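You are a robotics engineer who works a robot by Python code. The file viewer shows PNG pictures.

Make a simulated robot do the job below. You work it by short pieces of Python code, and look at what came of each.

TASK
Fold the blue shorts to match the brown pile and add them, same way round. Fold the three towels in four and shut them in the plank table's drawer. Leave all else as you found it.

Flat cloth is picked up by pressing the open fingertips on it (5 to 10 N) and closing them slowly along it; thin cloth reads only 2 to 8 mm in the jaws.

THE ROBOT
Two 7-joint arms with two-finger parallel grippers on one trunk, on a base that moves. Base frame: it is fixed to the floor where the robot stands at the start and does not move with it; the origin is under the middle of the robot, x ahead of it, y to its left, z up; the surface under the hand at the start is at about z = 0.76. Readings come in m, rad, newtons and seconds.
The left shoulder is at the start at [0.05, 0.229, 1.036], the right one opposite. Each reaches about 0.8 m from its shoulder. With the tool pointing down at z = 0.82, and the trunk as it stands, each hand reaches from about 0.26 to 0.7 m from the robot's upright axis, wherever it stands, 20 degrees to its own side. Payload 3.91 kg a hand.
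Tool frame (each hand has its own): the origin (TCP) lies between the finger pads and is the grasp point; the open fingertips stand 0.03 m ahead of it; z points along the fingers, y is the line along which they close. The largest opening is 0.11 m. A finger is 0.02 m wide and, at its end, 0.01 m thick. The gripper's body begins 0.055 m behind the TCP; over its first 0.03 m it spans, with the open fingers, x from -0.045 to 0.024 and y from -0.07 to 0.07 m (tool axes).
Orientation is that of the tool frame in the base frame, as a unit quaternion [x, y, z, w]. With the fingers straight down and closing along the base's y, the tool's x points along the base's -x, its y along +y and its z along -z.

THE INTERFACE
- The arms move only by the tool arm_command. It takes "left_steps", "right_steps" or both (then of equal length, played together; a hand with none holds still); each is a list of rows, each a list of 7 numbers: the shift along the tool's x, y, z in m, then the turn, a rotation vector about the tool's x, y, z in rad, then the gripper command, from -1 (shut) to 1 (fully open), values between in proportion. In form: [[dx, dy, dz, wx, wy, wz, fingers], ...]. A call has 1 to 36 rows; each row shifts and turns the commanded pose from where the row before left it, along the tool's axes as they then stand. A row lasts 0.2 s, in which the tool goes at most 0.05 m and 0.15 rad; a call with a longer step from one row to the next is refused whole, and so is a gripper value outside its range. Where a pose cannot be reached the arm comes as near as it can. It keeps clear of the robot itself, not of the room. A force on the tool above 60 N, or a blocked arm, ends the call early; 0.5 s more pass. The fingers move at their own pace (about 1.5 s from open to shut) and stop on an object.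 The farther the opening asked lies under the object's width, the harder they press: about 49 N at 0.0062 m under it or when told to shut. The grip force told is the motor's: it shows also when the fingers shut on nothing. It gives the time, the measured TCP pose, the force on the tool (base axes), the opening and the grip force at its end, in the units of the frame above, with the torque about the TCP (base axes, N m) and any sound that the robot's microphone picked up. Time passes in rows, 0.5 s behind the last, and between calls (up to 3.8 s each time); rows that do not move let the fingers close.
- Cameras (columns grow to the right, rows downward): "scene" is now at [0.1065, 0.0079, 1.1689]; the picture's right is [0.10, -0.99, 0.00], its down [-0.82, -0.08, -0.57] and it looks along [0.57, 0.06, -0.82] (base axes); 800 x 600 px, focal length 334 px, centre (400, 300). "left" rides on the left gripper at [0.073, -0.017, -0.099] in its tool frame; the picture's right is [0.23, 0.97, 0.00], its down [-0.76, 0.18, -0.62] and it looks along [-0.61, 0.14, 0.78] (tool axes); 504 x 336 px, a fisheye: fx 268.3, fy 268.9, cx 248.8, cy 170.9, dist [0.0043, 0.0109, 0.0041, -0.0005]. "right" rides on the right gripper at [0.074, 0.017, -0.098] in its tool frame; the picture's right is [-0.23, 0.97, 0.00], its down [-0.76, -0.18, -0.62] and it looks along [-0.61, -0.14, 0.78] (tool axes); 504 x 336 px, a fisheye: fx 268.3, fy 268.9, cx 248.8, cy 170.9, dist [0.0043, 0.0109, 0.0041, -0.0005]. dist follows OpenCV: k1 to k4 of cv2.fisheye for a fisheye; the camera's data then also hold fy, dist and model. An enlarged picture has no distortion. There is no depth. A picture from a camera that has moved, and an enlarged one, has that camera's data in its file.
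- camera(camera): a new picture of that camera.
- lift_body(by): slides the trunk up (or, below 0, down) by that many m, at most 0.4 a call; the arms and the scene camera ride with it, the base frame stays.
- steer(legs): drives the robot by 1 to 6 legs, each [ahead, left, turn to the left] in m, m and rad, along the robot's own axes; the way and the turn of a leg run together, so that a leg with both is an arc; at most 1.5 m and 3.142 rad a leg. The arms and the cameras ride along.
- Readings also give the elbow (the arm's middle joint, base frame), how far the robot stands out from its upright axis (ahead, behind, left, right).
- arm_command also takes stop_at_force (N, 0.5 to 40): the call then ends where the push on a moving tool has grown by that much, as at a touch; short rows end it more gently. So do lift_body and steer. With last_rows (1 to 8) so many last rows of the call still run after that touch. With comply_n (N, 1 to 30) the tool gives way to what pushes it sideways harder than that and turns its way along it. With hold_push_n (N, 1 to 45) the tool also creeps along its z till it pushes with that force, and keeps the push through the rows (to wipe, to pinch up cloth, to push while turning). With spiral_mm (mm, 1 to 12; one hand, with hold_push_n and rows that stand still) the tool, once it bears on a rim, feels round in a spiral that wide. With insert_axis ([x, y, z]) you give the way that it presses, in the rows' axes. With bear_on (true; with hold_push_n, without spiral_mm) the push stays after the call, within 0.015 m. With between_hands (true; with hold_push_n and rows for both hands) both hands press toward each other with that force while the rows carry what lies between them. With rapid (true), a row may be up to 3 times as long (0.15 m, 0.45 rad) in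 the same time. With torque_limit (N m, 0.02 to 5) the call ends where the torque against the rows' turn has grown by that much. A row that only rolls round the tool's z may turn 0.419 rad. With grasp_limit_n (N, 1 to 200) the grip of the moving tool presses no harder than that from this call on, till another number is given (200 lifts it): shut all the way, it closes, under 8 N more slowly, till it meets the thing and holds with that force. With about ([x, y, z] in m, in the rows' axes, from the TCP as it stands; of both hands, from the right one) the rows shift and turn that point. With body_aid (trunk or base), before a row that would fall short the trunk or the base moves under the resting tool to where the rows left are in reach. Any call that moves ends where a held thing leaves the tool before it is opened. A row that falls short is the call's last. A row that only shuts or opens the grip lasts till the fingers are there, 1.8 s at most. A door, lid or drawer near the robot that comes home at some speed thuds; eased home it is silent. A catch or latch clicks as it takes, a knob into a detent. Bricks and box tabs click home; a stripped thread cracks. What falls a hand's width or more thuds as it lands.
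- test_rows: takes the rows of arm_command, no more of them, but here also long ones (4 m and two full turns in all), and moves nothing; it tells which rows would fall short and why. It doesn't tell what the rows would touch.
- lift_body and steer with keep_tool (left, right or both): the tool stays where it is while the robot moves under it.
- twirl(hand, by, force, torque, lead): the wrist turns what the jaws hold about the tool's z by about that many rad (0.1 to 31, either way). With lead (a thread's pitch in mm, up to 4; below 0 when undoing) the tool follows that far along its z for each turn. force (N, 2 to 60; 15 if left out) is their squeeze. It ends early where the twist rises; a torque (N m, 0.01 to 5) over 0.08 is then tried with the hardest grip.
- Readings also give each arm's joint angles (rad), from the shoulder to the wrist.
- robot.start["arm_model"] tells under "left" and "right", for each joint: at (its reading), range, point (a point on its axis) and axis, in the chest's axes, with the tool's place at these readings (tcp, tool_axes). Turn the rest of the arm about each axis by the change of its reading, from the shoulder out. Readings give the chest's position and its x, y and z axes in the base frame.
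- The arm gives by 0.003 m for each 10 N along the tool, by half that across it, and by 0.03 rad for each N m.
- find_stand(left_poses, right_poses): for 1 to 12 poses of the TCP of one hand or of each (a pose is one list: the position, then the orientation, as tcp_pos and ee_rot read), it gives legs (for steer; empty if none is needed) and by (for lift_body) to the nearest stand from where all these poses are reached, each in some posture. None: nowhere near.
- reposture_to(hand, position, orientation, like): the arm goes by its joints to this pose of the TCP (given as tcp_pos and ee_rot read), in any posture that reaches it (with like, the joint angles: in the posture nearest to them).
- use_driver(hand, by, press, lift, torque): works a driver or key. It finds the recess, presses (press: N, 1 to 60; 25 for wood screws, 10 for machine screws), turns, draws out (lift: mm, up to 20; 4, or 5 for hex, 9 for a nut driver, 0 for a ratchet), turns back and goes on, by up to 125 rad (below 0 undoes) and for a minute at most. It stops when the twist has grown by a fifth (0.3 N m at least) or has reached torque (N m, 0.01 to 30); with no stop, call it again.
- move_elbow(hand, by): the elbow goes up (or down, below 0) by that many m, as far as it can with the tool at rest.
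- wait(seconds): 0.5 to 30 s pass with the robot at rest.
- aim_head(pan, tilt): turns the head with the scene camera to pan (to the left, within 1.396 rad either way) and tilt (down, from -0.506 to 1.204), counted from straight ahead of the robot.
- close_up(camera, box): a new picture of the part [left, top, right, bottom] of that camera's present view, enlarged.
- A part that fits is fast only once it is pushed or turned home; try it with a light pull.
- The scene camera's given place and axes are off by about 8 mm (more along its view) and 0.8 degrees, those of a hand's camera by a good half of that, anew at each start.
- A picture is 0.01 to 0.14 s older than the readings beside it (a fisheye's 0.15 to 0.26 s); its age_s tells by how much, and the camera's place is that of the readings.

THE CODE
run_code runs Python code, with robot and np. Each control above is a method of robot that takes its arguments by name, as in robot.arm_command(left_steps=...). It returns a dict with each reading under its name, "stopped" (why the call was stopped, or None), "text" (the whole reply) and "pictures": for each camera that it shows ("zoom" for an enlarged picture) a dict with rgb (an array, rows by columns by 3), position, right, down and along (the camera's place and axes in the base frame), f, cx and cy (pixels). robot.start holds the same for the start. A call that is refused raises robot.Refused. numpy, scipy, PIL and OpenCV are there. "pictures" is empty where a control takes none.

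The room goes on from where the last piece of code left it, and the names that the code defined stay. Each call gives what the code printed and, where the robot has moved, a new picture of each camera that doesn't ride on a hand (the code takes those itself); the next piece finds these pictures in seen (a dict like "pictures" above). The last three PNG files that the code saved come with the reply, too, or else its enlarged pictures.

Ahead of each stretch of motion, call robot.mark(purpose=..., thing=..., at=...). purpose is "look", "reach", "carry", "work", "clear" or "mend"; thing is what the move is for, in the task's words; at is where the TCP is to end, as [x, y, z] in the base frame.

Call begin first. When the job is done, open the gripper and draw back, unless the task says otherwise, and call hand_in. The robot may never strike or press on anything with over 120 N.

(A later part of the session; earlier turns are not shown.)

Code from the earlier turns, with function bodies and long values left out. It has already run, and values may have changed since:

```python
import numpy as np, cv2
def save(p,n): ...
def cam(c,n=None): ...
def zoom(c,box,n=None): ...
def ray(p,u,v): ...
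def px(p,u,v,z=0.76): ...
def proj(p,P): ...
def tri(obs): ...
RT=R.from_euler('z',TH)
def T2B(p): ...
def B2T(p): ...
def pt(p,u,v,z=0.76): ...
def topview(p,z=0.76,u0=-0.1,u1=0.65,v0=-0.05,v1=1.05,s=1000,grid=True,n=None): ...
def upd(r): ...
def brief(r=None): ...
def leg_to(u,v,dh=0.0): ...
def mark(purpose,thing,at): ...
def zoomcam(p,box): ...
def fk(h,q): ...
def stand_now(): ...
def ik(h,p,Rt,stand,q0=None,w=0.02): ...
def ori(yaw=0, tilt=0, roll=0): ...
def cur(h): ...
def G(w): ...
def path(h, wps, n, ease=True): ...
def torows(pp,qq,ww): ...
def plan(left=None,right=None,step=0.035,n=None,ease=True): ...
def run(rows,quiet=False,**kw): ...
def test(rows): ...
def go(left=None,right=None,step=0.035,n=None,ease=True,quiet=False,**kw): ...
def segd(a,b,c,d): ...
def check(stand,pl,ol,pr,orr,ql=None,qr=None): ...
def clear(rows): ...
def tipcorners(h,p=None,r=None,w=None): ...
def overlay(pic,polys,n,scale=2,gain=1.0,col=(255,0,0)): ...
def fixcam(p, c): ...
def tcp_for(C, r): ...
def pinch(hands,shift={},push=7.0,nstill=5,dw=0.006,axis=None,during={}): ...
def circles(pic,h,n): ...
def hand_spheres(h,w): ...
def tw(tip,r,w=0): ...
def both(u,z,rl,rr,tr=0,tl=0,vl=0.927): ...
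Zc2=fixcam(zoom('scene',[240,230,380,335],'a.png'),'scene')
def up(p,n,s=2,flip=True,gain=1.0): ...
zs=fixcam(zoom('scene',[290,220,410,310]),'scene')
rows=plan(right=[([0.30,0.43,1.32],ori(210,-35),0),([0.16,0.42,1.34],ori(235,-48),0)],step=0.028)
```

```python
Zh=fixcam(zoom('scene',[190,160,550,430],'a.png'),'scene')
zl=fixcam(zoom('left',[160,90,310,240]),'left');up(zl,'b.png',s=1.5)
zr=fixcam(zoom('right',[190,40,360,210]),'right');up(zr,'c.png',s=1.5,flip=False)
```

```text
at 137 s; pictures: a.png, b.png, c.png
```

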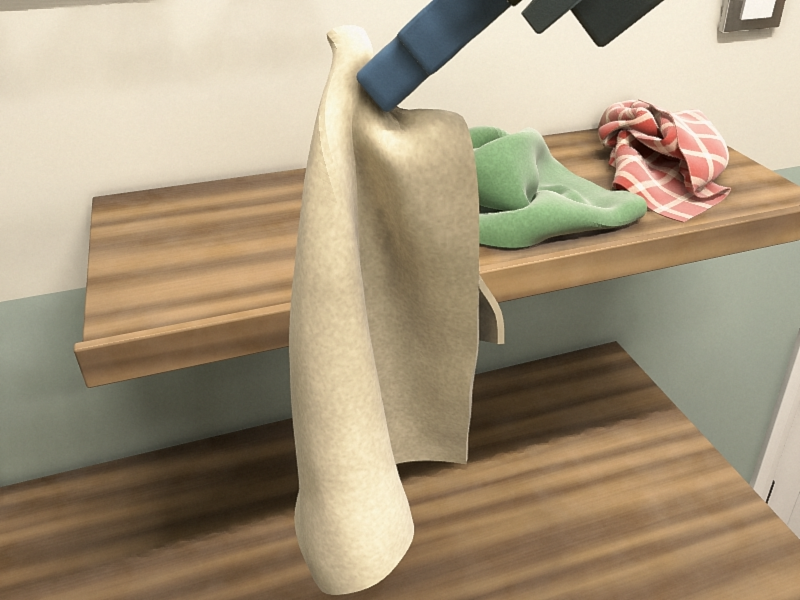

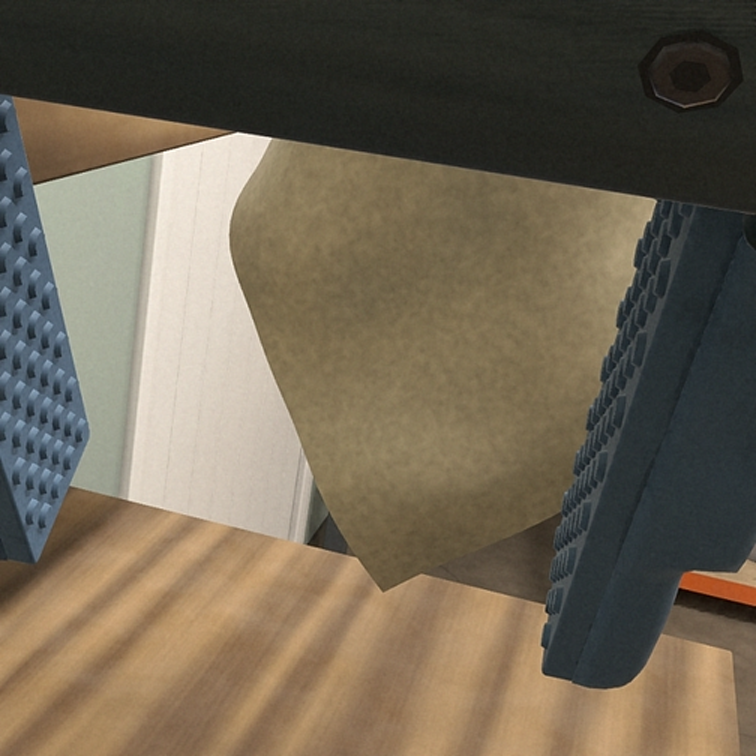

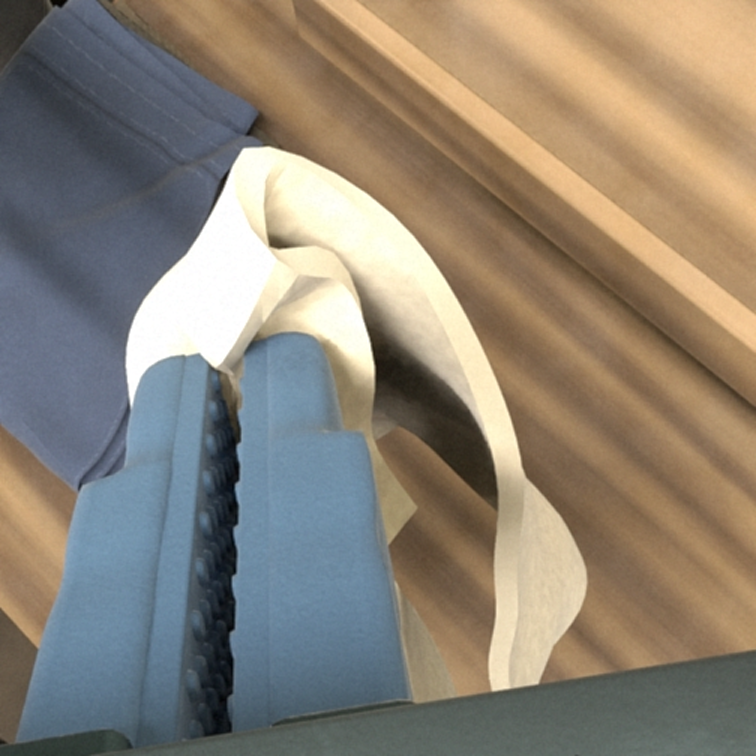

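```python
def rayT(p,u,v):
    o,d=ray(p,u,v); return B2T(o),RT.inv().apply(d)
def along(p,u,v,zs):
    o,d=rayT(p,u,v)
    return np.array([o+d*(z-o[2])/d[2] for z in zs])
def fromup(u,v,s=1.5,flip=True,n=504): return ((n*s-u)/s,(n*s-v)/s) if flip else (u/s,v/s)
p,r=cur('right');print('tip',p+r.apply([0,0,0.03]))
print('C1',along(Zh,466,463,[1.1,1.07,1.04,1.0]))
print('C2',along(Zh,503,343,[1.16,1.13,1.1]))
lo=fromup(384,591); print('low',along(zl,*lo,[1.0,0.96,0.92]))
rc=fromup(415,513,flip=False)
for n,o in dict(low_r=[(zl,*lo),(zr,*rc)],C1_r=[(Zh,466,463),(zr,*rc)],C2_r=[(Zh,503,343),(zr,*fromup(500,688,flip=False))],low_C1=[(zl,*lo),(Zh,466,463)],low_b=[(zl,*lo),(Zh,340,594)]).items():
    X,e=tri(o);print(n,B2T(X),e)
```

```text
tip [0.1732 0.4383 1.3194]
C1 [[0.1461 0.4132 1.1   ]
 [0.1737 0.4025 1.07  ]
 [0.2013 0.3918 1.04  ]
 [0.2382 0.3776 1.    ]]
C2 [[0.1726 0.3806 1.16  ]
 [0.2099 0.3635 1.13  ]
 [0.2472 0.3464 1.1   ]]
low [[0.1772 0.5026 1.    ]
 [0.1886 0.4244 0.96  ]
 [0.2001 0.3462 0.92  ]]
low_r [0.2026 0.4607 0.9805] [0.0193, 0.0193]
C1_r [0.1947 0.4244 1.0693] [0.029, 0.029]
C2_r [0.1794 0.381  1.1556] [0.0032, 0.0032]
low_C1 [0.217 0.386 0.971] [0.0366, 0.0366]
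low_b [0.1739 0.4916 0.99  ] [0.0064, 0.0064]
at 137 s; pictures: none, as the robot has not moved
```

```python
mark('work','cream towel, spread on the table',[0.29,0.34,0.83])
o1=ori(170,-30)
rows=plan(right=[tw([0.11,0.25,1.25],ori(200,-38)),tw([0.045,0.10,1.16],o1)],step=0.03)
clear(rows)
if 'every row' in test(rows):
    run(rows)
    brief(robot.aim_head(pan=-0.75,tilt=0.9))
    S15=fixcam(cam('scene'),'scene');Zh=fixcam(zoom('scene',[280,80,680,380],'a.png'),'scene');R6=fixcam(cam('right','c.png'),'right')
```

```text
right {} lowest tip 1.155
test 14 rows: every row is in reach
  >> ["right joints allow a turn about the tool's z of: [2.618, -3.316]"]
t 141.2 stopped None base [-0.2649  0.5546] 0.147 chest z 1.2467 out [0.5, 0.3, 0.5, 0.54]
  left [0.1598 0.7002 1.1202] z [ 0.06 -0.57 -0.82] y [1.   0.09 0.  ] w 0.0583 g 0.1 F [ 0.2  0.1 -0.2] elb [-0.05  1.02  1.2 ]
  right [0.0309 0.1026 1.1864] z [ 0.49 -0.09 -0.87] y [-0.17 -0.99  0.  ] w 0.003 g 48.9 F [ 0.9 -0.5  0.1] elb [-0.34  0.07  1.25]
t 142.8 stopped None base [-0.2649  0.5546] 0.147 chest z 1.2467 out [0.5, 0.3, 0.5, 0.54]
  left [0.1598 0.7002 1.1202] z [ 0.06 -0.57 -0.82] y [1.   0.09 0.  ] w 0.0583 g 0.1 F [ 0.3  0.1 -0.4] elb [-0.05  1.02  1.2 ]
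  right [0.0309 0.1026 1.1861] z [ 0.49 -0.09 -0.87] y [-0.17 -0.99  0.  ] w 0.003 g 48.3 F [ 1.  -0.7  0.3] elb [-0.34  0.07  1.25]
at 145 s; pictures: scene, a.png, c.png
```

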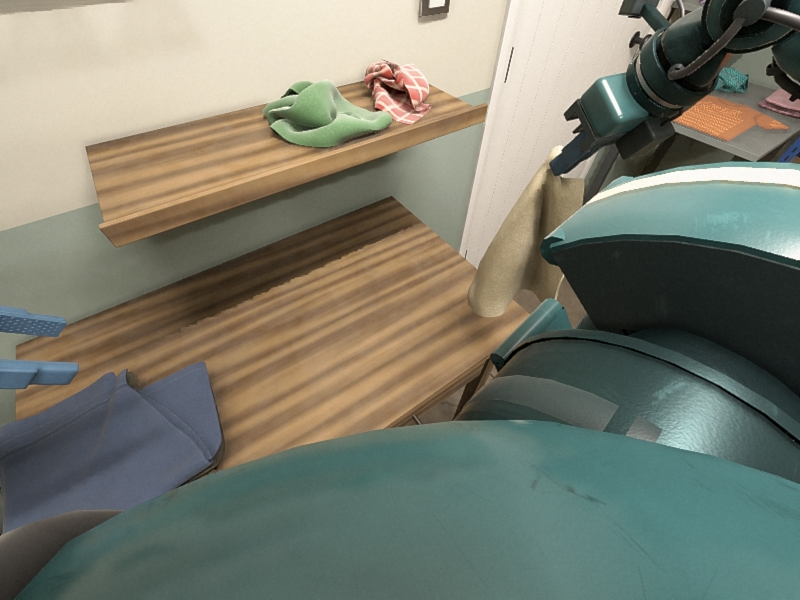

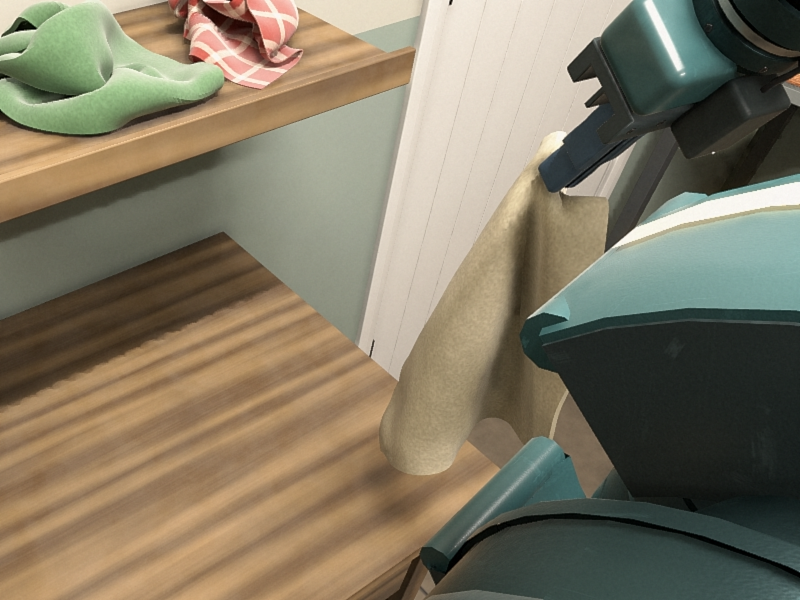

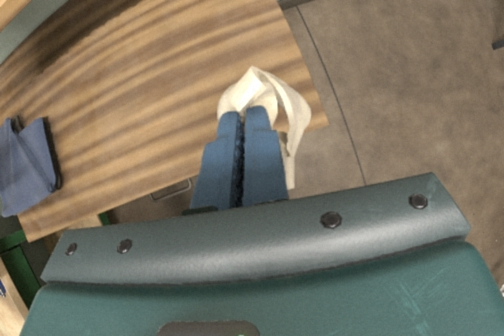

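```python
def diag(s,h,o): return tw([0.055+s*0.707,0.10+s*0.707,0.765+h],o)
rows=plan(right=[diag(0.02,0.345,ori(172,-30)),diag(0.10,0.295,ori(178,-28)),diag(0.20,0.20,ori(185,-25)),diag(0.29,0.11,ori(190,-22)),diag(0.345,0.06,ori(190,-22))],step=0.028)
clear(rows)
if 'every row' in test(rows):
    run(rows)
    brief(robot.aim_head(pan=-0.55,tilt=0.9))
    S15=fixcam(cam('scene'),'scene');Zh=fixcam(zoom('scene',[300,190,600,415],'a.png'),'scene');R6=fixcam(cam('right','c.png'),'right')
```

```text
right {'shelf': (0.032, 12), 'table': (0.127, 17), 'lip': (0.032, 12)} lowest tip 0.821
test 18 rows: every row is in reach
  >> ["right joints allow a turn about the tool's z of: [2.269, -4.363]"]
t 149.4 stopped None base [-0.2649  0.5546] 0.147 chest z 1.2491 out [0.56, 0.3, 0.5, 0.53]
  left [0.1597 0.7    1.1201] z [ 0.06 -0.57 -0.82] y [1.   0.09 0.  ] w 0.0583 g 0.1 F [0.3 0.4 0.1] elb [-0.05  1.02  1.21]
  right [0.2899 0.3417 0.8532] z [ 0.38  0.06 -0.92] y [ 0.17 -0.99  0.  ] w 0.0029 g 47.8 F [ 0.2 -0.6  0.2] elb [0.04 0.13 1.17]
t 150.7 stopped None base [-0.2649  0.5546] 0.147 chest z 1.2491 out [0.56, 0.3, 0.5, 0.53]
  left [0.1598 0.7    1.12  ] z [ 0.06 -0.57 -0.82] y [1.   0.09 0.  ] w 0.0583 g 0.1 F [0.1 0.3 0. ] elb [-0.05  1.02  1.21]
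  right [0.2897 0.3411 0.8532] z [ 0.37  0.06 -0.93] y [ 0.17 -0.99  0.  ] w 0.0029 g 47.8 F [ 0.2 -0.6  0.1] elb [0.04 0.13 1.17]
at 151 s; pictures: scene, a.png, c.png
```

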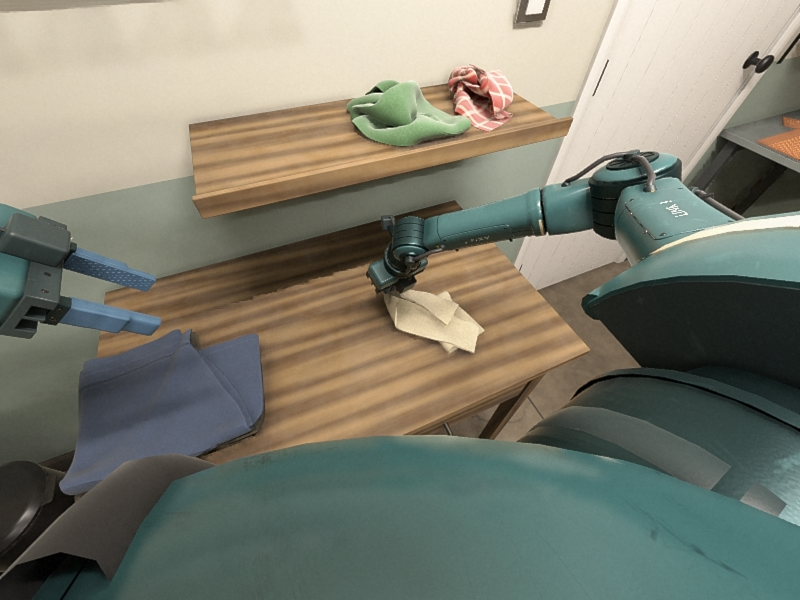

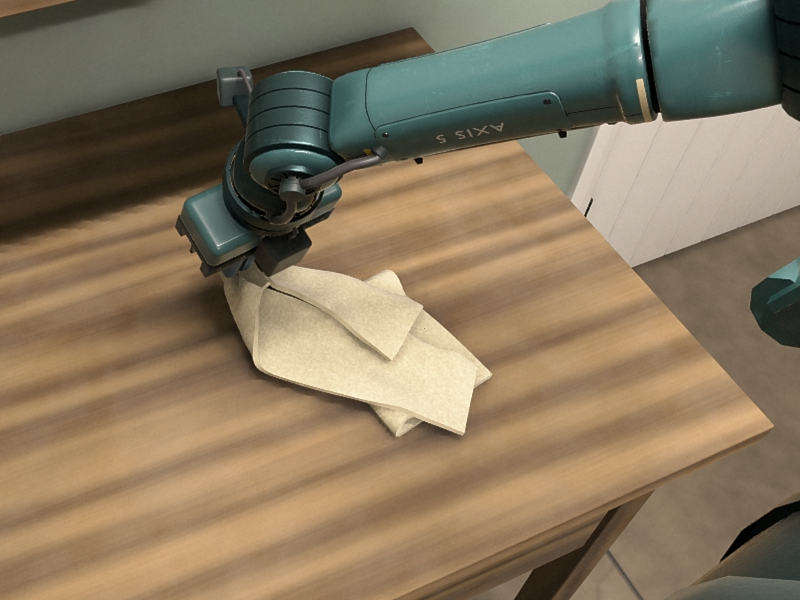

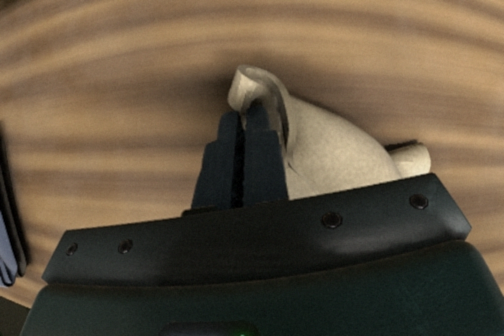

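```python
mark('work','cream towel, present second corner',[0.135,0.12,1.22])
rows=plan(right=[([0.23,0.36,0.91],ori(180,-20),0),([0.18,0.41,1.04],ori(150,-10),0),([0.18,0.46,1.21],ori(122,0),0)],step=0.03)
clear(rows)
if 'every row' in test(rows):
    run(rows)
    brief(robot.steer(legs=[leg_to(-0.30,0.21,0.147)]))
    brief(robot.aim_head(pan=-0.2,tilt=0.8))
    S16=fixcam(cam('scene'),'scene');Zh=fixcam(zoom('scene',[240,140,600,410],'a.png'),'scene');L6=fixcam(cam('left'),'left');up(L6,'b.png',s=1.5);R6=fixcam(cam('right','c.png'),'right')
```

```text
right {'shelf': (0.038, 3), 'table': (0.14, 0), 'lip': (0.038, 3)} lowest tip 0.834
test 15 rows: every row is in reach
  >> ["right joints allow a turn about the tool's z of: [0.698, -5.236]"]
t 154.2 stopped None base [-0.2649  0.5546] 0.147 chest z 1.2487 out [0.5, 0.3, 0.5, 0.48]
  left [0.1599 0.6999 1.1202] z [ 0.06 -0.57 -0.82] y [1.   0.09 0.  ] w 0.0583 g 0.0 F [0.2 0.4 0.1] elb [-0.05  1.02  1.21]
  right [0.1802 0.4596 1.2103] z [ 0.  0. -1.] y [-0.85 -0.53 -0.  ] w 0.0029 g 47.9 F [-0.5 -0.2 -0.4] elb [0.08 0.19 1.33]
t 158.0 stopped None base [-0.2903  0.2038] 0.155 chest z 1.2489 out [0.5, 0.3, 0.5, 0.48]
  left [0.127  0.3535 1.1199] z [ 0.06 -0.57 -0.82] y [0.99 0.1  0.  ] w 0.0583 g 0.1 F [0.2 0.2 0.1] elb [-0.08  0.68  1.21]
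  right [0.1488 0.1133 1.21  ] z [ 0.  0. -1.] y [-0.84 -0.54 -0.  ] w 0.0029 g 47.3 F [-0.4 -0.1 -0.4] elb [ 0.05 -0.16  1.33]
t 159.6 stopped None base [-0.2903  0.204 ] 0.155 chest z 1.2489 out [0.5, 0.3, 0.5, 0.48]
  left [0.1271 0.3544 1.1201] z [ 0.06 -0.57 -0.82] y [0.99 0.1  0.  ] w 0.0583 g 0.1 F [0.3 0.3 0. ] elb [-0.08  0.68  1.21]
  right [0.1491 0.1139 1.21  ] z [ 0.  0. -1.] y [-0.84 -0.54 -0.  ] w 0.0029 g 47.5 F [-0.4 -0.1 -0.4] elb [ 0.05 -0.16  1.33]
at 161 s; pictures: scene, a.png, b.png, c.png
```

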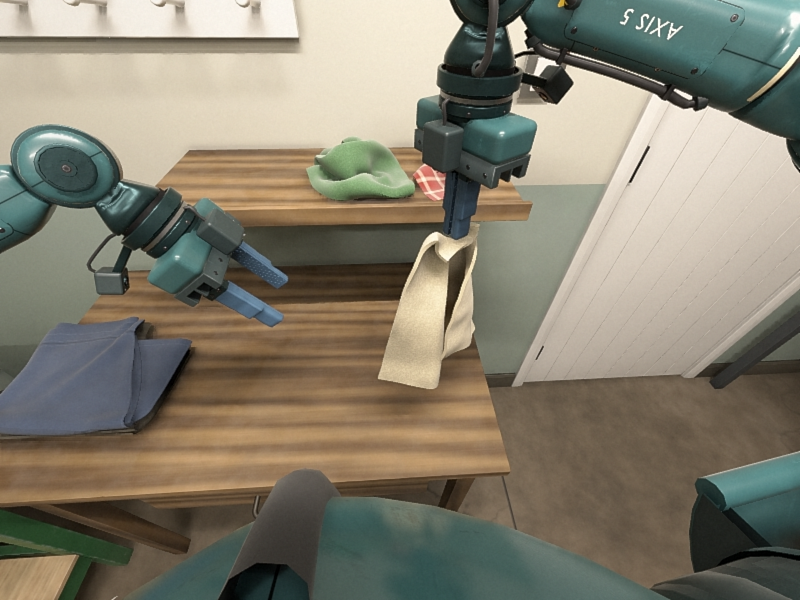

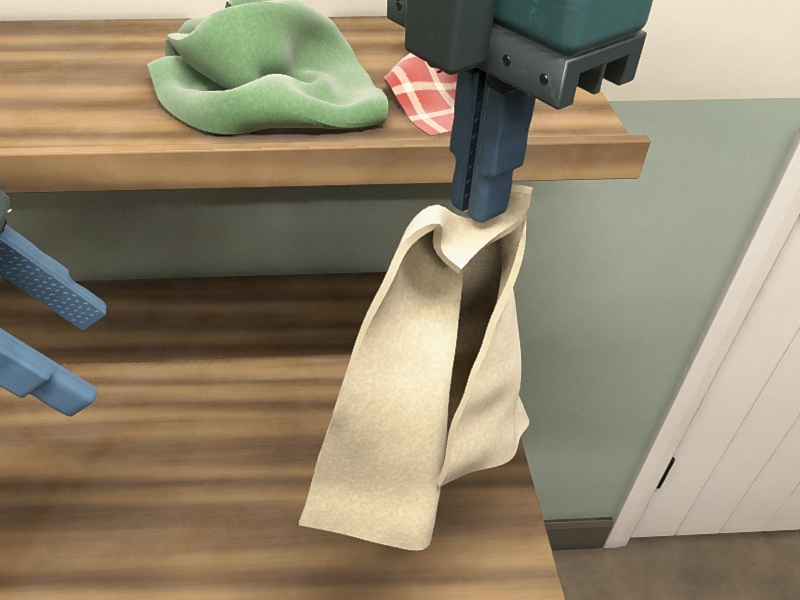

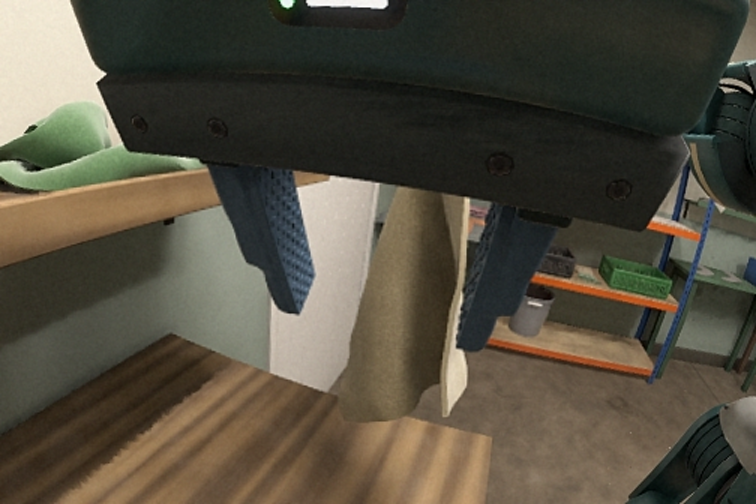

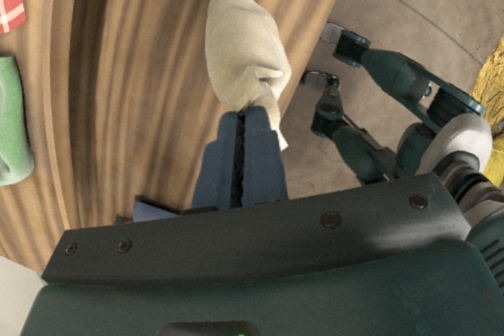

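```python
lc=(504-446/1.5,336-416/1.5)
for n,o in dict(C1=[(Zh,299,524),(L6,*lc),(R6,283,148)],C1b=[(Zh,299,524),(L6,*lc)],bend=[(Zh,428,548),(L6,504-467/1.5,336-385/1.5)],Atip=[(Zh,459,271),(R6,279,109)]).items():
    X,e=tri(o);print(n,B2T(X),e)
print(along(Zh,330,420,[1.05,1.02,1.0]))
zl=fixcam(zoom('left',[150,30,310,200]),'left');up(zl,'a.png',s=1.5)
zr=fixcam(zoom('right',[190,0,360,170]),'right');up(zr,'b.png',s=1.5,flip=False)
```

```text
C1 [0.0748 0.2327 0.9889] [0.0094, 0.0231, 0.0234]
C1b [0.0932 0.2246 0.9655] [0.0006, 0.0006]
bend [0.082  0.1383 0.942 ] [0.0017, 0.0017]
Atip [0.1288 0.1229 1.1426] [0.0085, 0.0085]
[[0.1109 0.2021 1.05  ]
 [0.136  0.2018 1.02  ]
 [0.1527 0.2016 1.    ]]
at 161 s; pictures: a.png, b.png
```

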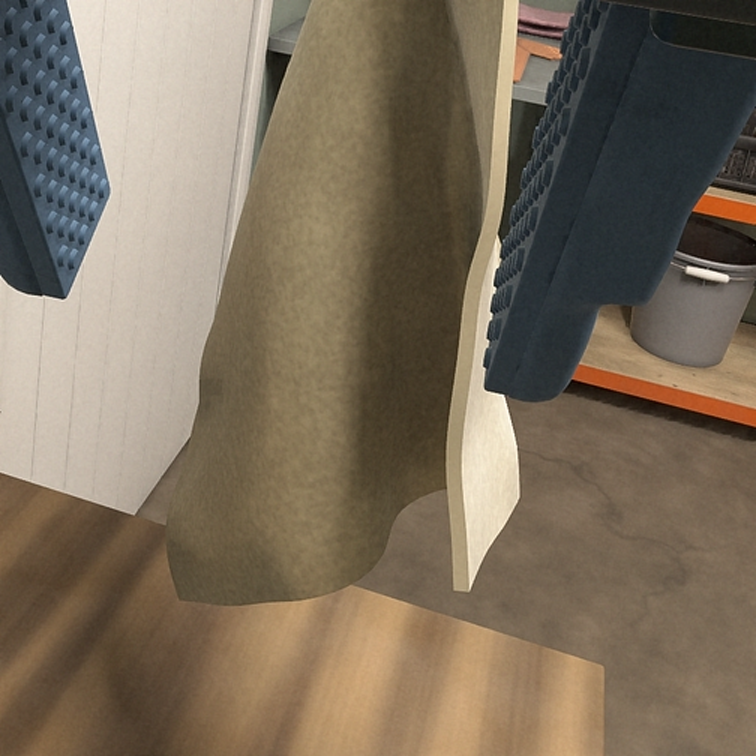

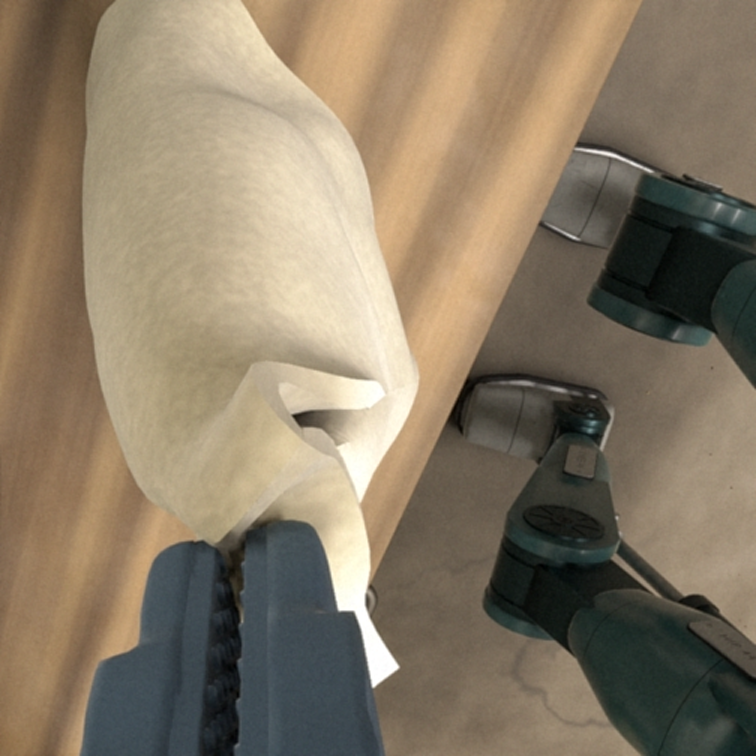

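```python
mark('reach','cream towel, second corner',[0.093,0.225,0.98])
oL=ori(-88,72)
rows=plan(left=[tw([0.10,0.31,1.025],ori(-87,60),0.045),tw([0.093,0.255,0.992],oL,0.045)],step=0.03)
clear(rows)
if 'every row' in test(rows):
    run(rows)
    zl=fixcam(zoom('left',[150,30,350,230]),'left');up(zl,'a.png',s=1.5);Zh=fixcam(zoom('scene',[300,280,480,415],'b.png'),'scene')
```

```text
left {'shelf': (0.143, 0), 'lip': (0.14, 0)} lowest tip 0.982
test 8 rows: every row is in reach
  >> ["left joints allow a turn about the tool's z of: [1.745, -4.712]"]
t 163.0 stopped None base [-0.2903  0.204 ] 0.155 chest z 1.2479 out [0.49, 0.3, 0.49, 0.48]
  left [0.0913 0.2827 1.0013] z [ 0.03 -0.95 -0.31] y [ 1.    0.03 -0.  ] w 0.0453 g 0.0 F [0.4 0.1 0.2] elb [-0.14  0.66  1.07]
  right [0.1491 0.114  1.2102] z [ 0.  0. -1.] y [-0.84 -0.54 -0.  ] w 0.0029 g 47.6 F [-0.1 -0.5 -0.1] elb [ 0.05 -0.16  1.33]
at 164 s; pictures: scene, a.png, b.png
```

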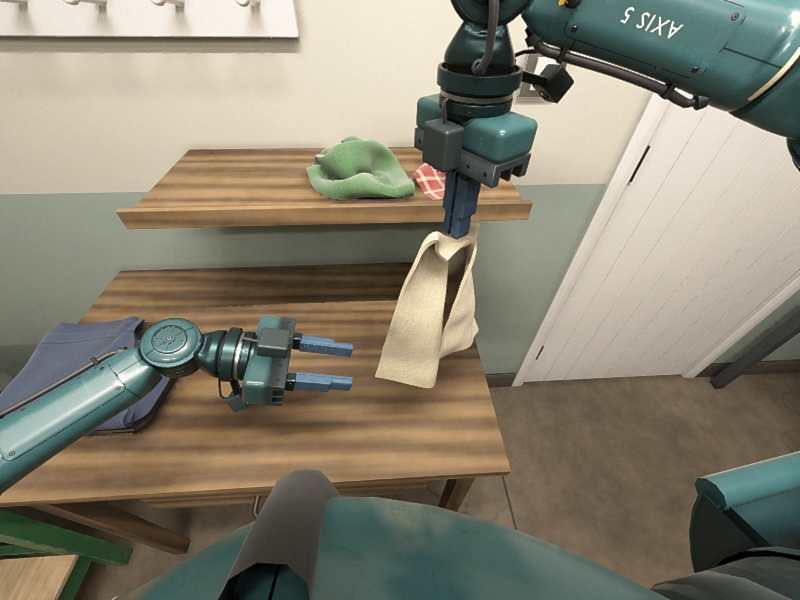

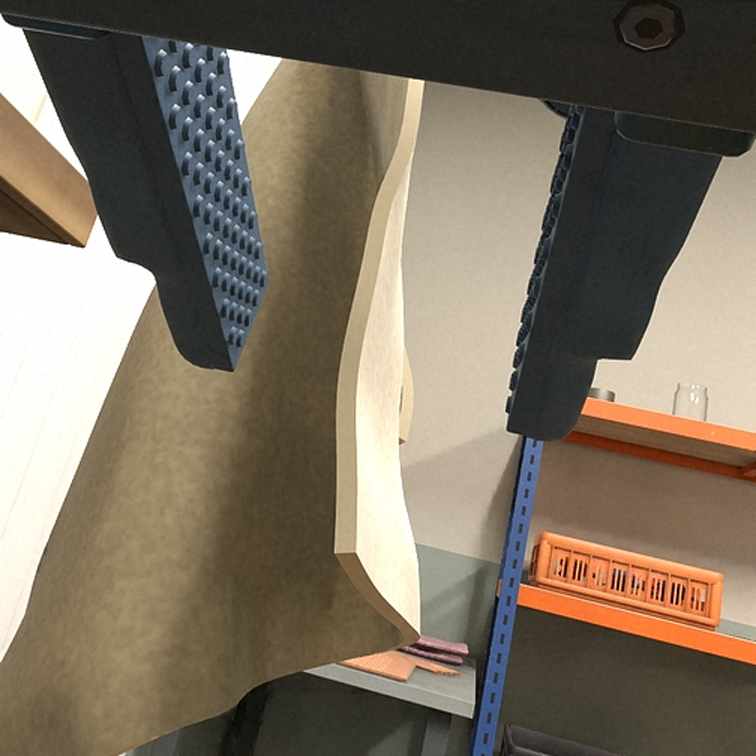

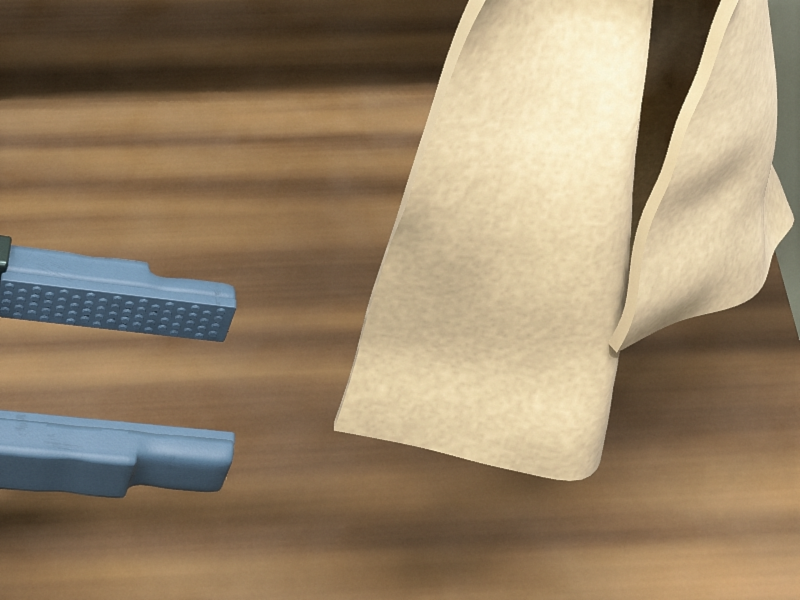

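```python
X,e=tri([(Zh,335,430),(zl,*fromup(345,553))]);C1=B2T(X);print(C1,e)
tip=C1+0.016*np.array([0.2,-0.3,0.93])+0.026*np.array([0,-0.95,-0.3])
print(tip)
rows=plan(left=[tw(tip,oL,0.045)],step=0.02)
rows['left_steps']+=[[0,0,0,0,0,0,G(0.03)],[0,0,0,0,0,0,-1]]
if e[0]<0.006 and 'every row' in test(rows):
    run(rows)
    zl=fixcam(zoom('left',[150,30,350,230]),'left');up(zl,'a.png',s=1.5);Zh=fixcam(zoom('scene',[300,280,480,415],'b.png'),'scene')
```

```text
[0.0946 0.2238 0.959 ] [0.0002, 0.0002]
[0.0978 0.1943 0.9661]
test 6 rows: every row is in reach
  >> ["left joints allow a turn about the tool's z of: [1.745, -4.712]"]
t 166.1 stopped None base [-0.2903  0.204 ] 0.155 chest z 1.2491 out [0.49, 0.3, 0.45, 0.48]
  left [0.0971 0.2234 0.9759] z [ 0.03 -0.95 -0.31] y [1.   0.03 0.  ] w 0.0029 g 49.0 F [ 0.2  0.2 -0.3] elb [-0.12  0.62  1.06]
  right [0.1491 0.1138 1.21  ] z [ 0.  0. -1.] y [-0.84 -0.54 -0.  ] w 0.0029 g 47.9 F [ 0.  -0.3 -0.1] elb [ 0.05 -0.16  1.33]
at 166 s; pictures: scene, a.png, b.png
```

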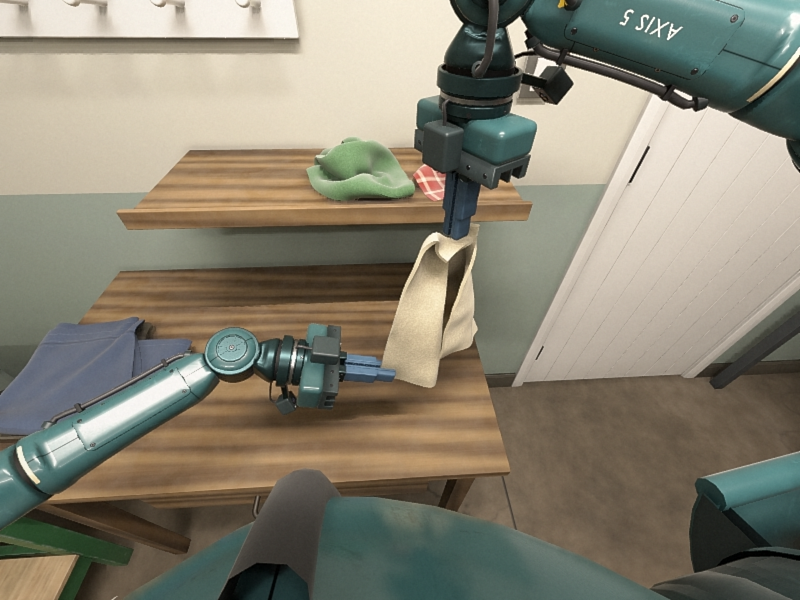

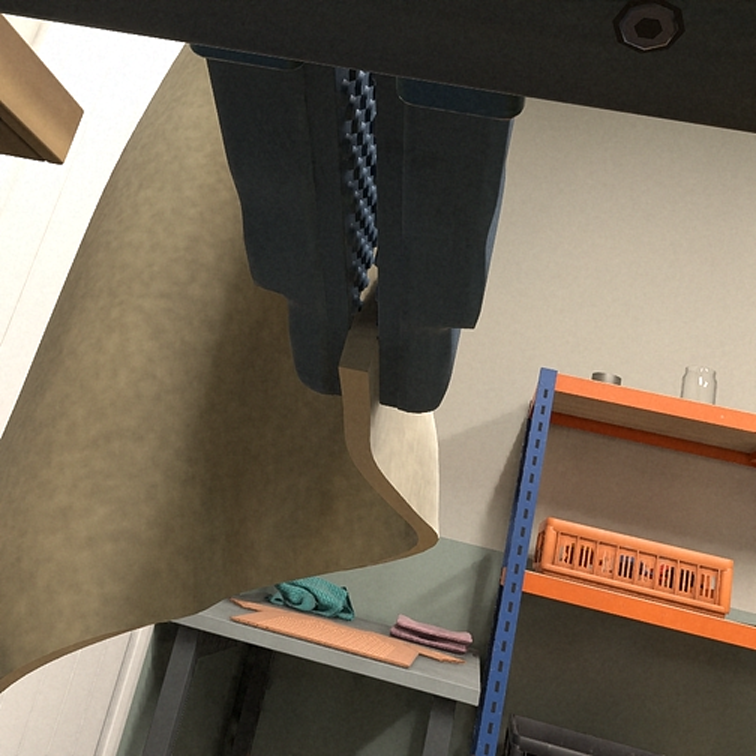

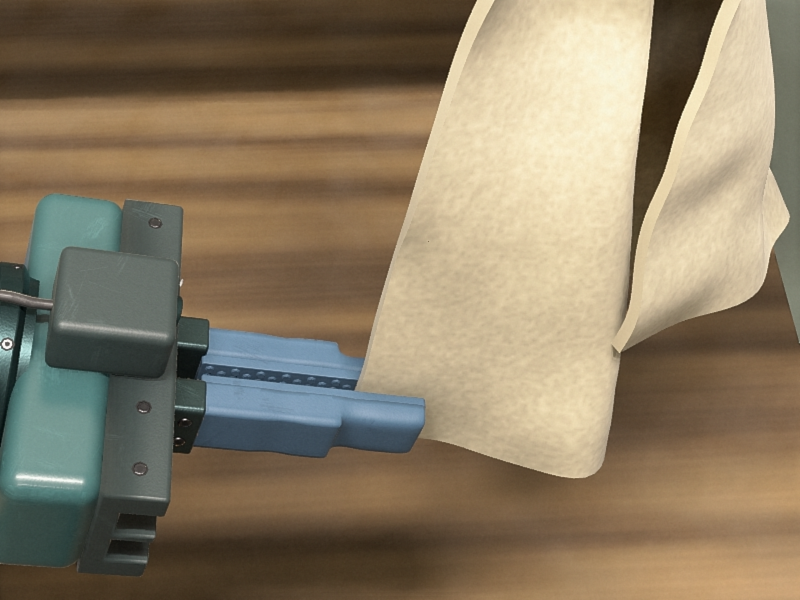

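```python
mark('work','cream towel, spread between hands',[0.14,0.345,1.14])
rows=plan(left=[tw([0.115,0.285,1.015],ori(-89,45)),tw([0.135,0.345,1.10],ori(-90,10))],
          right=[tw([0.143,0.112,1.15],ori(112,0)),tw([0.135,0.108,1.10],ori(100,0))],step=0.035)
clear(rows)
if 'every row' in test(rows):
    run(rows)
    Zh=fixcam(zoom('scene',[260,220,540,430],'a.png'),'scene');R6=fixcam(cam('right','c.png'),'right');L6=fixcam(cam('left','b.png'),'left')
```

```text
left {'shelf': (0.132, 7), 'lip': (0.129, 7)} lowest tip 0.963
right {'shelf': (0.144, 10), 'lip': (0.135, 10)} lowest tip 1.100
test 11 rows: every row is in reach
  >> ["left joints allow a turn about the tool's z of: [2.443, -3.491]", "right joints allow a turn about the tool's z of: [0.175, -5.76]"]
t 168.8 stopped None base [-0.2903  0.204 ] 0.155 chest z 1.2487 out [0.51, 0.3, 0.44, 0.49]
  left [0.1344 0.3501 1.1301] z [ 0.   -0.17 -0.99] y [1. 0. 0.] w 0.0029 g 49.2 F [ 0.1  0.1 -0.1] elb [-0.03  0.63  1.26]
  right [0.1345 0.1083 1.1301] z [-0.  0. -1.] y [-0.98 -0.18  0.  ] w 0.0022 g 45.6 F [-0.1  0.2 -0.3] elb [ 0.05 -0.18  1.3 ]
at 171 s; pictures: scene, a.png, c.png, b.png
```

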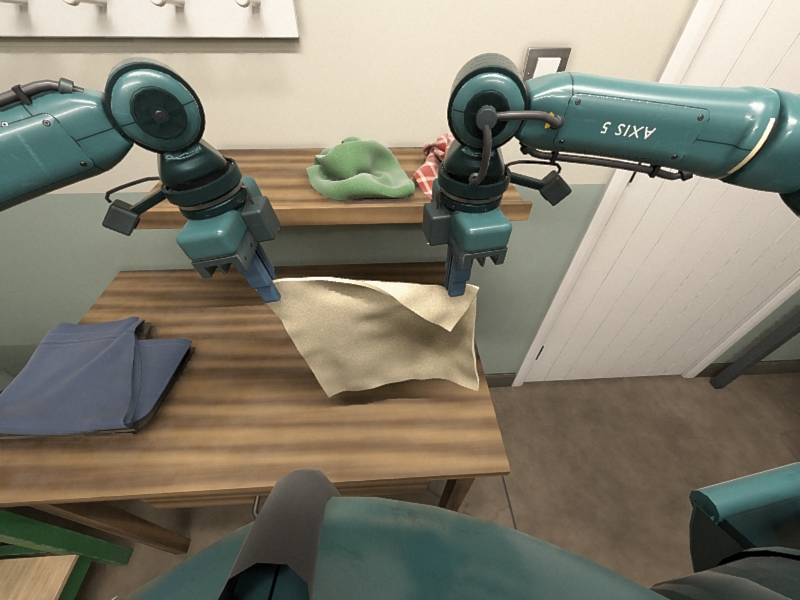

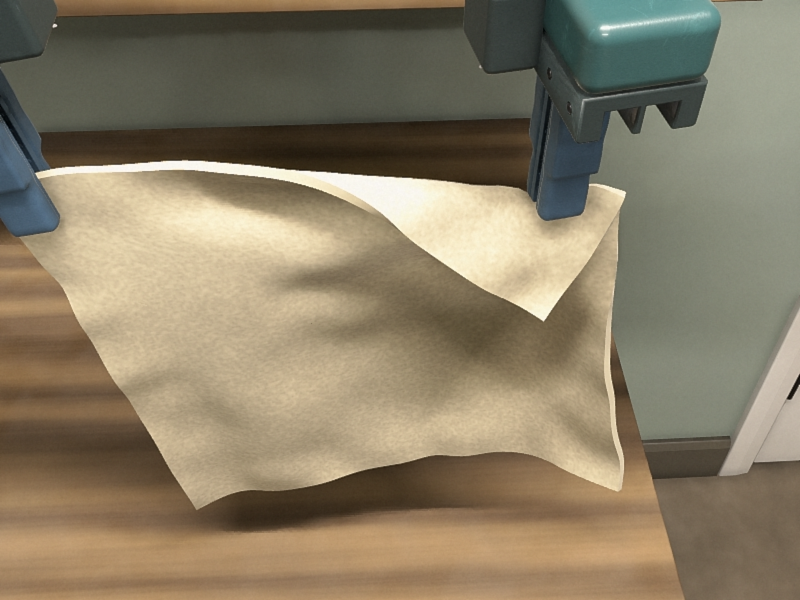

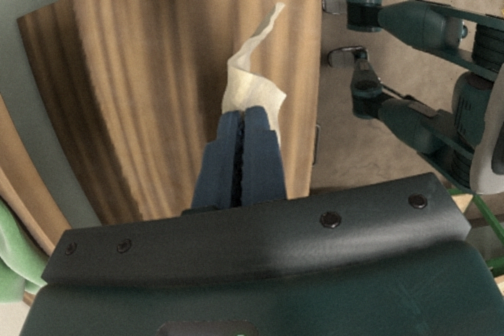

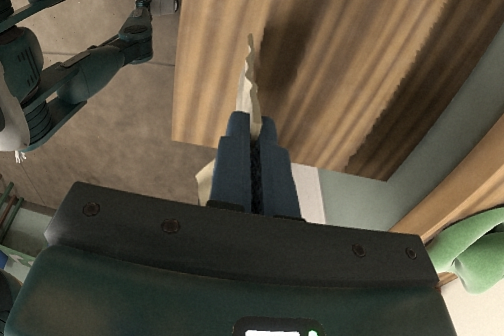

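```python
mark('mend','cream towel, first corner',[0.13,0.15,0.98])
r1=plan(left=[tw([0.135,0.29,1.20],ori(-90,-20))],right=[tw([0.135,0.125,1.04],ori(100,30))],step=0.035)
clear(r1)
if 'every row' in test(r1):
    run(r1)
    for yaw,tl in((100,62),(110,62),(110,50)):
        p,r=cur('right')
        r2=plan(right=[(p+[0,-0.008,0.003],r,0.035),tw([0.135,0.06,1.0],ori(yaw,tl),0.045)],n=8)
        if 'every row' in test(r2): break
    clear(r2);run(r2)
    brief(robot.wait(seconds=1.0))
    Zh=fixcam(zoom('scene',[240,180,560,420],'a.png'),'scene');R6=fixcam(cam('right'),'right');up(R6,'c.png',s=1.5);L6=fixcam(cam('left','b.png'),'left')
```

```text
left {'lip': (0.145, 0)} lowest tip 1.115
right {'shelf': (0.11, 4), 'lip': (0.108, 4)} lowest tip 1.035
test 5 rows: every row is in reach
  >> ["left joints allow a turn about the tool's z of: [2.443, -3.84]", "right joints allow a turn about the tool's z of: [0.524, -5.411]"]
t 172.7 stopped None base [-0.2903  0.204 ] 0.155 chest z 1.249 out [0.49, 0.3, 0.3, 0.55]
  left [0.1353 0.28   1.2272] z [-0.    0.34 -0.94] y [ 1.  0. -0.] w 0.0029 g 48.7 F [ 0.1  0.1 -0.8] elb [-0.01  0.48  1.4 ]
  right [0.1379 0.1105 1.066 ] z [-0.08  0.49 -0.87] y [-0.99 -0.17 -0.  ] w 0.0022 g 45.8 F [-0.3  0.1  0. ] elb [ 0.   -0.24  1.23]
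test 8 rows: every row is in reach
right {'shelf': (0.1, 5), 'lip': (0.1, 5)} lowest tip 0.991
  >> ["right joints allow a turn about the tool's z of: [1.571, -4.712]"]
t 175.6 stopped None base [-0.2903  0.204 ] 0.155 chest z 1.249 out [0.49, 0.3, 0.3, 0.58]
  left [0.1352 0.2798 1.2272] z [-0.    0.34 -0.94] y [ 1.  0. -0.] w 0.0029 g 48.9 F [ 0.3  0.6 -0.2] elb [-0.01  0.48  1.4 ]
  right [0.1394 0.0334 1.0138] z [-0.15  0.87 -0.47] y [-0.98 -0.17  0.  ] w 0.0456 g 0.1 F [-0.9 -0.4 -1.4] elb [-0.07 -0.29  1.2 ]
t 177.0 stopped None base [-0.2903  0.204 ] 0.155 chest z 1.249 out [0.49, 0.3, 0.3, 0.58]
  left [0.1352 0.2798 1.2271] z [-0.    0.34 -0.94] y [ 1.  0. -0.] w 0.0029 g 48.9 F [ 0.4  0.3 -0.4] elb [-0.01  0.48  1.4 ]
  right [0.1394 0.0334 1.014 ] z [-0.15  0.87 -0.47] y [-0.99 -0.17  0.  ] w 0.0456 g 0.1 F [-0.7 -0.6 -1.5] elb [-0.07 -0.29  1.2 ]
at 179 s; pictures: scene, a.png, c.png, b.png
```

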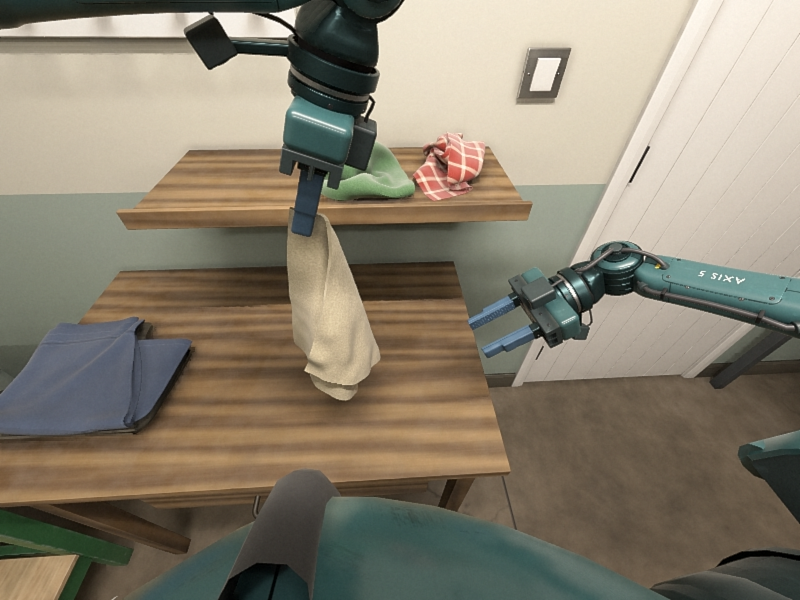

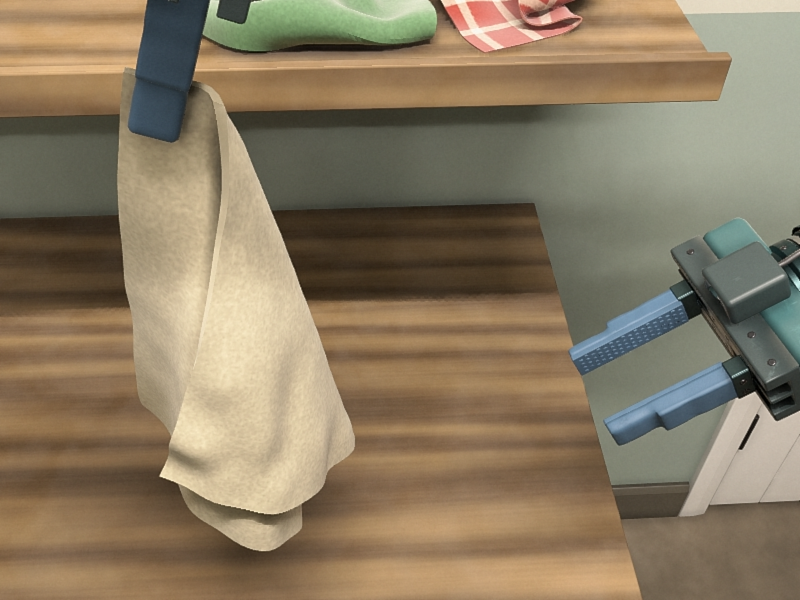

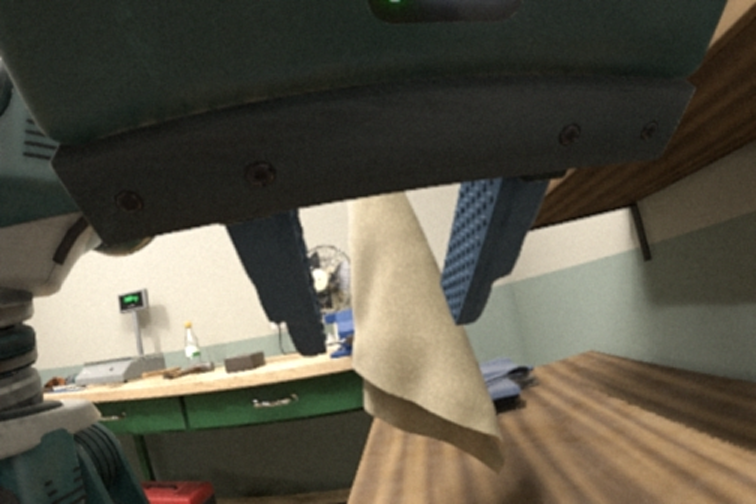

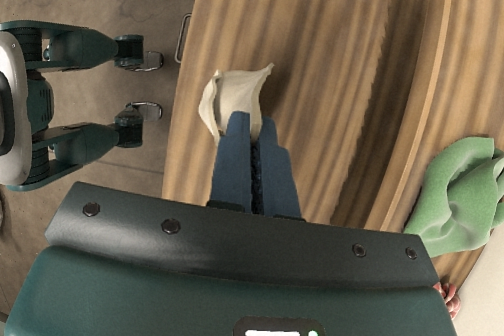

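```python
print('A',[ (B2T(a),b) for a,b in [tri([(Zh,160,476),(L6,217,136)])]])
print('D',[ (B2T(a),b) for a,b in [tri([(R6,504-500/1.5,336-470/1.5),(L6,273,64)])]])
mark('reach','cream towel, second corner',[0.13,0.2,0.97])
rows=plan(left=[tw([0.15,0.29,1.20],ori(-25,-8)),tw([0.165,0.29,1.20],ori(45,0))],
          right=[tw([0.10,0.03,0.98],ori(160,0),0.045),tw([0.075,0.13,0.985],ori(228,-68),0.045)],step=0.04)
clear(rows)
if 'every row' in test(rows):
    run(rows)
    brief(robot.wait(seconds=1.0))
    Zh=fixcam(zoom('scene',[240,180,560,420],'a.png'),'scene');R6=fixcam(cam('right'),'right');up(R6,'c.png',s=1.5,flip=False);L6=fixcam(cam('left','b.png'),'left')
```

```text
A [(array([0.0921, 0.2802, 1.0335]), [0.0416, 0.0416])]
D [(array([0.2034, 0.3623, 0.8028]), [0.007, 0.007])]
left {} lowest tip 1.196
right {'shelf': (0.096, 3), 'lip': (0.092, 4)} lowest tip 0.969
test 26 rows: right hand would fall short: row 18, 19, 20, 21, 22, 23, 24, 26 (row 18: joint 4 at its end (1 is at the shoulder); short by 0.008 m and 0.14 rad; another posture of the arm reaches the last pose; with body_aid the robot looks for a place from which the rows are in reach)
at 180 s; pictures: scene
```

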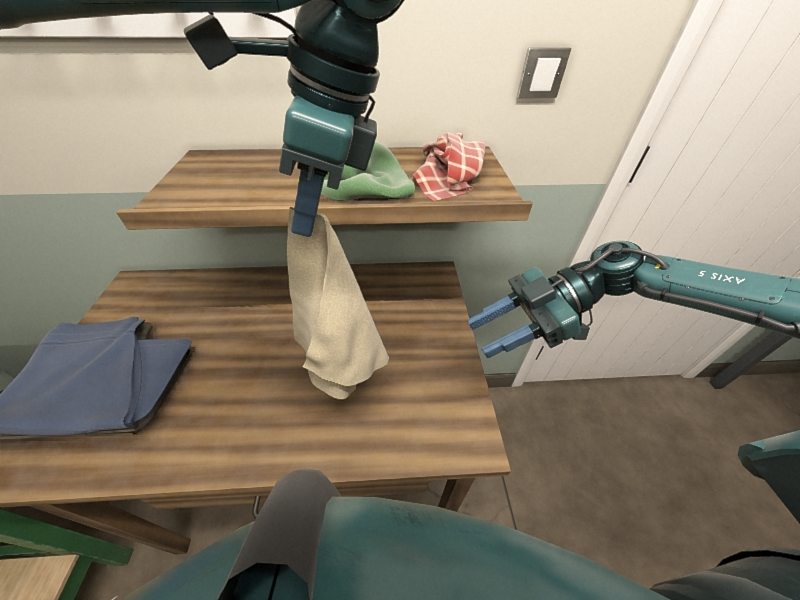

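```python
rows=plan(left=[tw([0.15,0.29,1.20],ori(-15,-8)),tw([0.165,0.30,1.20],ori(62,0))],
          right=[tw([0.14,0.03,0.97],ori(175,0),0.045),tw([0.14,0.11,0.985],ori(252,-66),0.045)],step=0.04)
clear(rows)
if 'every row' in test(rows):
    run(rows)
    brief(robot.wait(seconds=1.5))
    Zh=fixcam(zoom('scene',[240,180,560,420],'a.png'),'scene');R6=fixcam(cam('right'),'right');up(R6,'c.png',s=1.5,flip=False);L6=fixcam(cam('left','b.png'),'left')
```

```text
left {} lowest tip 1.196
right {'shelf': (0.066, 10), 'lip': (0.066, 10)} lowest tip 0.961
test 28 rows: every row is in reach
  >> ["left joints allow a turn about the tool's z of: [5.061, -1.396]", "right joints allow a turn about the tool's z of: [5.585, -1.92]"]
t 188.9 stopped None base [-0.2903  0.204 ] 0.155 chest z 1.2498 out [0.53, 0.3, 0.33, 0.59]
  left [0.1653 0.3003 1.2298] z [ 0.  0. -1.] y [-0.88  0.47 -0.  ] w 0.0027 g 49.0 F [ 0.2  0.2 -0.5] elb [-0.05  0.51  1.45]
  right [0.1318 0.0835 0.9971] z [ 0.28  0.87 -0.41] y [ 0.95 -0.31 -0.  ] w 0.0456 g 0.0 F [-0.2 -0.9 -0.8] elb [-0.1  -0.3   1.19]
t 190.7 stopped None base [-0.2903  0.204 ] 0.155 chest z 1.2498 out [0.53, 0.3, 0.33, 0.59]
  left [0.1654 0.3002 1.2306] z [ 0.  0. -1.] y [-0.88  0.47  0.  ] w 0.0027 g 48.4 F [ 0.1  0.5 -0.7] elb [-0.05  0.51  1.45]
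  right [0.1317 0.0834 0.9975] z [ 0.28  0.87 -0.41] y [ 0.95 -0.31 -0.  ] w 0.0456 g 0.1 F [ 0.1 -0.8 -0.7] elb [-0.1  -0.3   1.19]
at 191 s; pictures: scene, a.png, c.png, b.png
```

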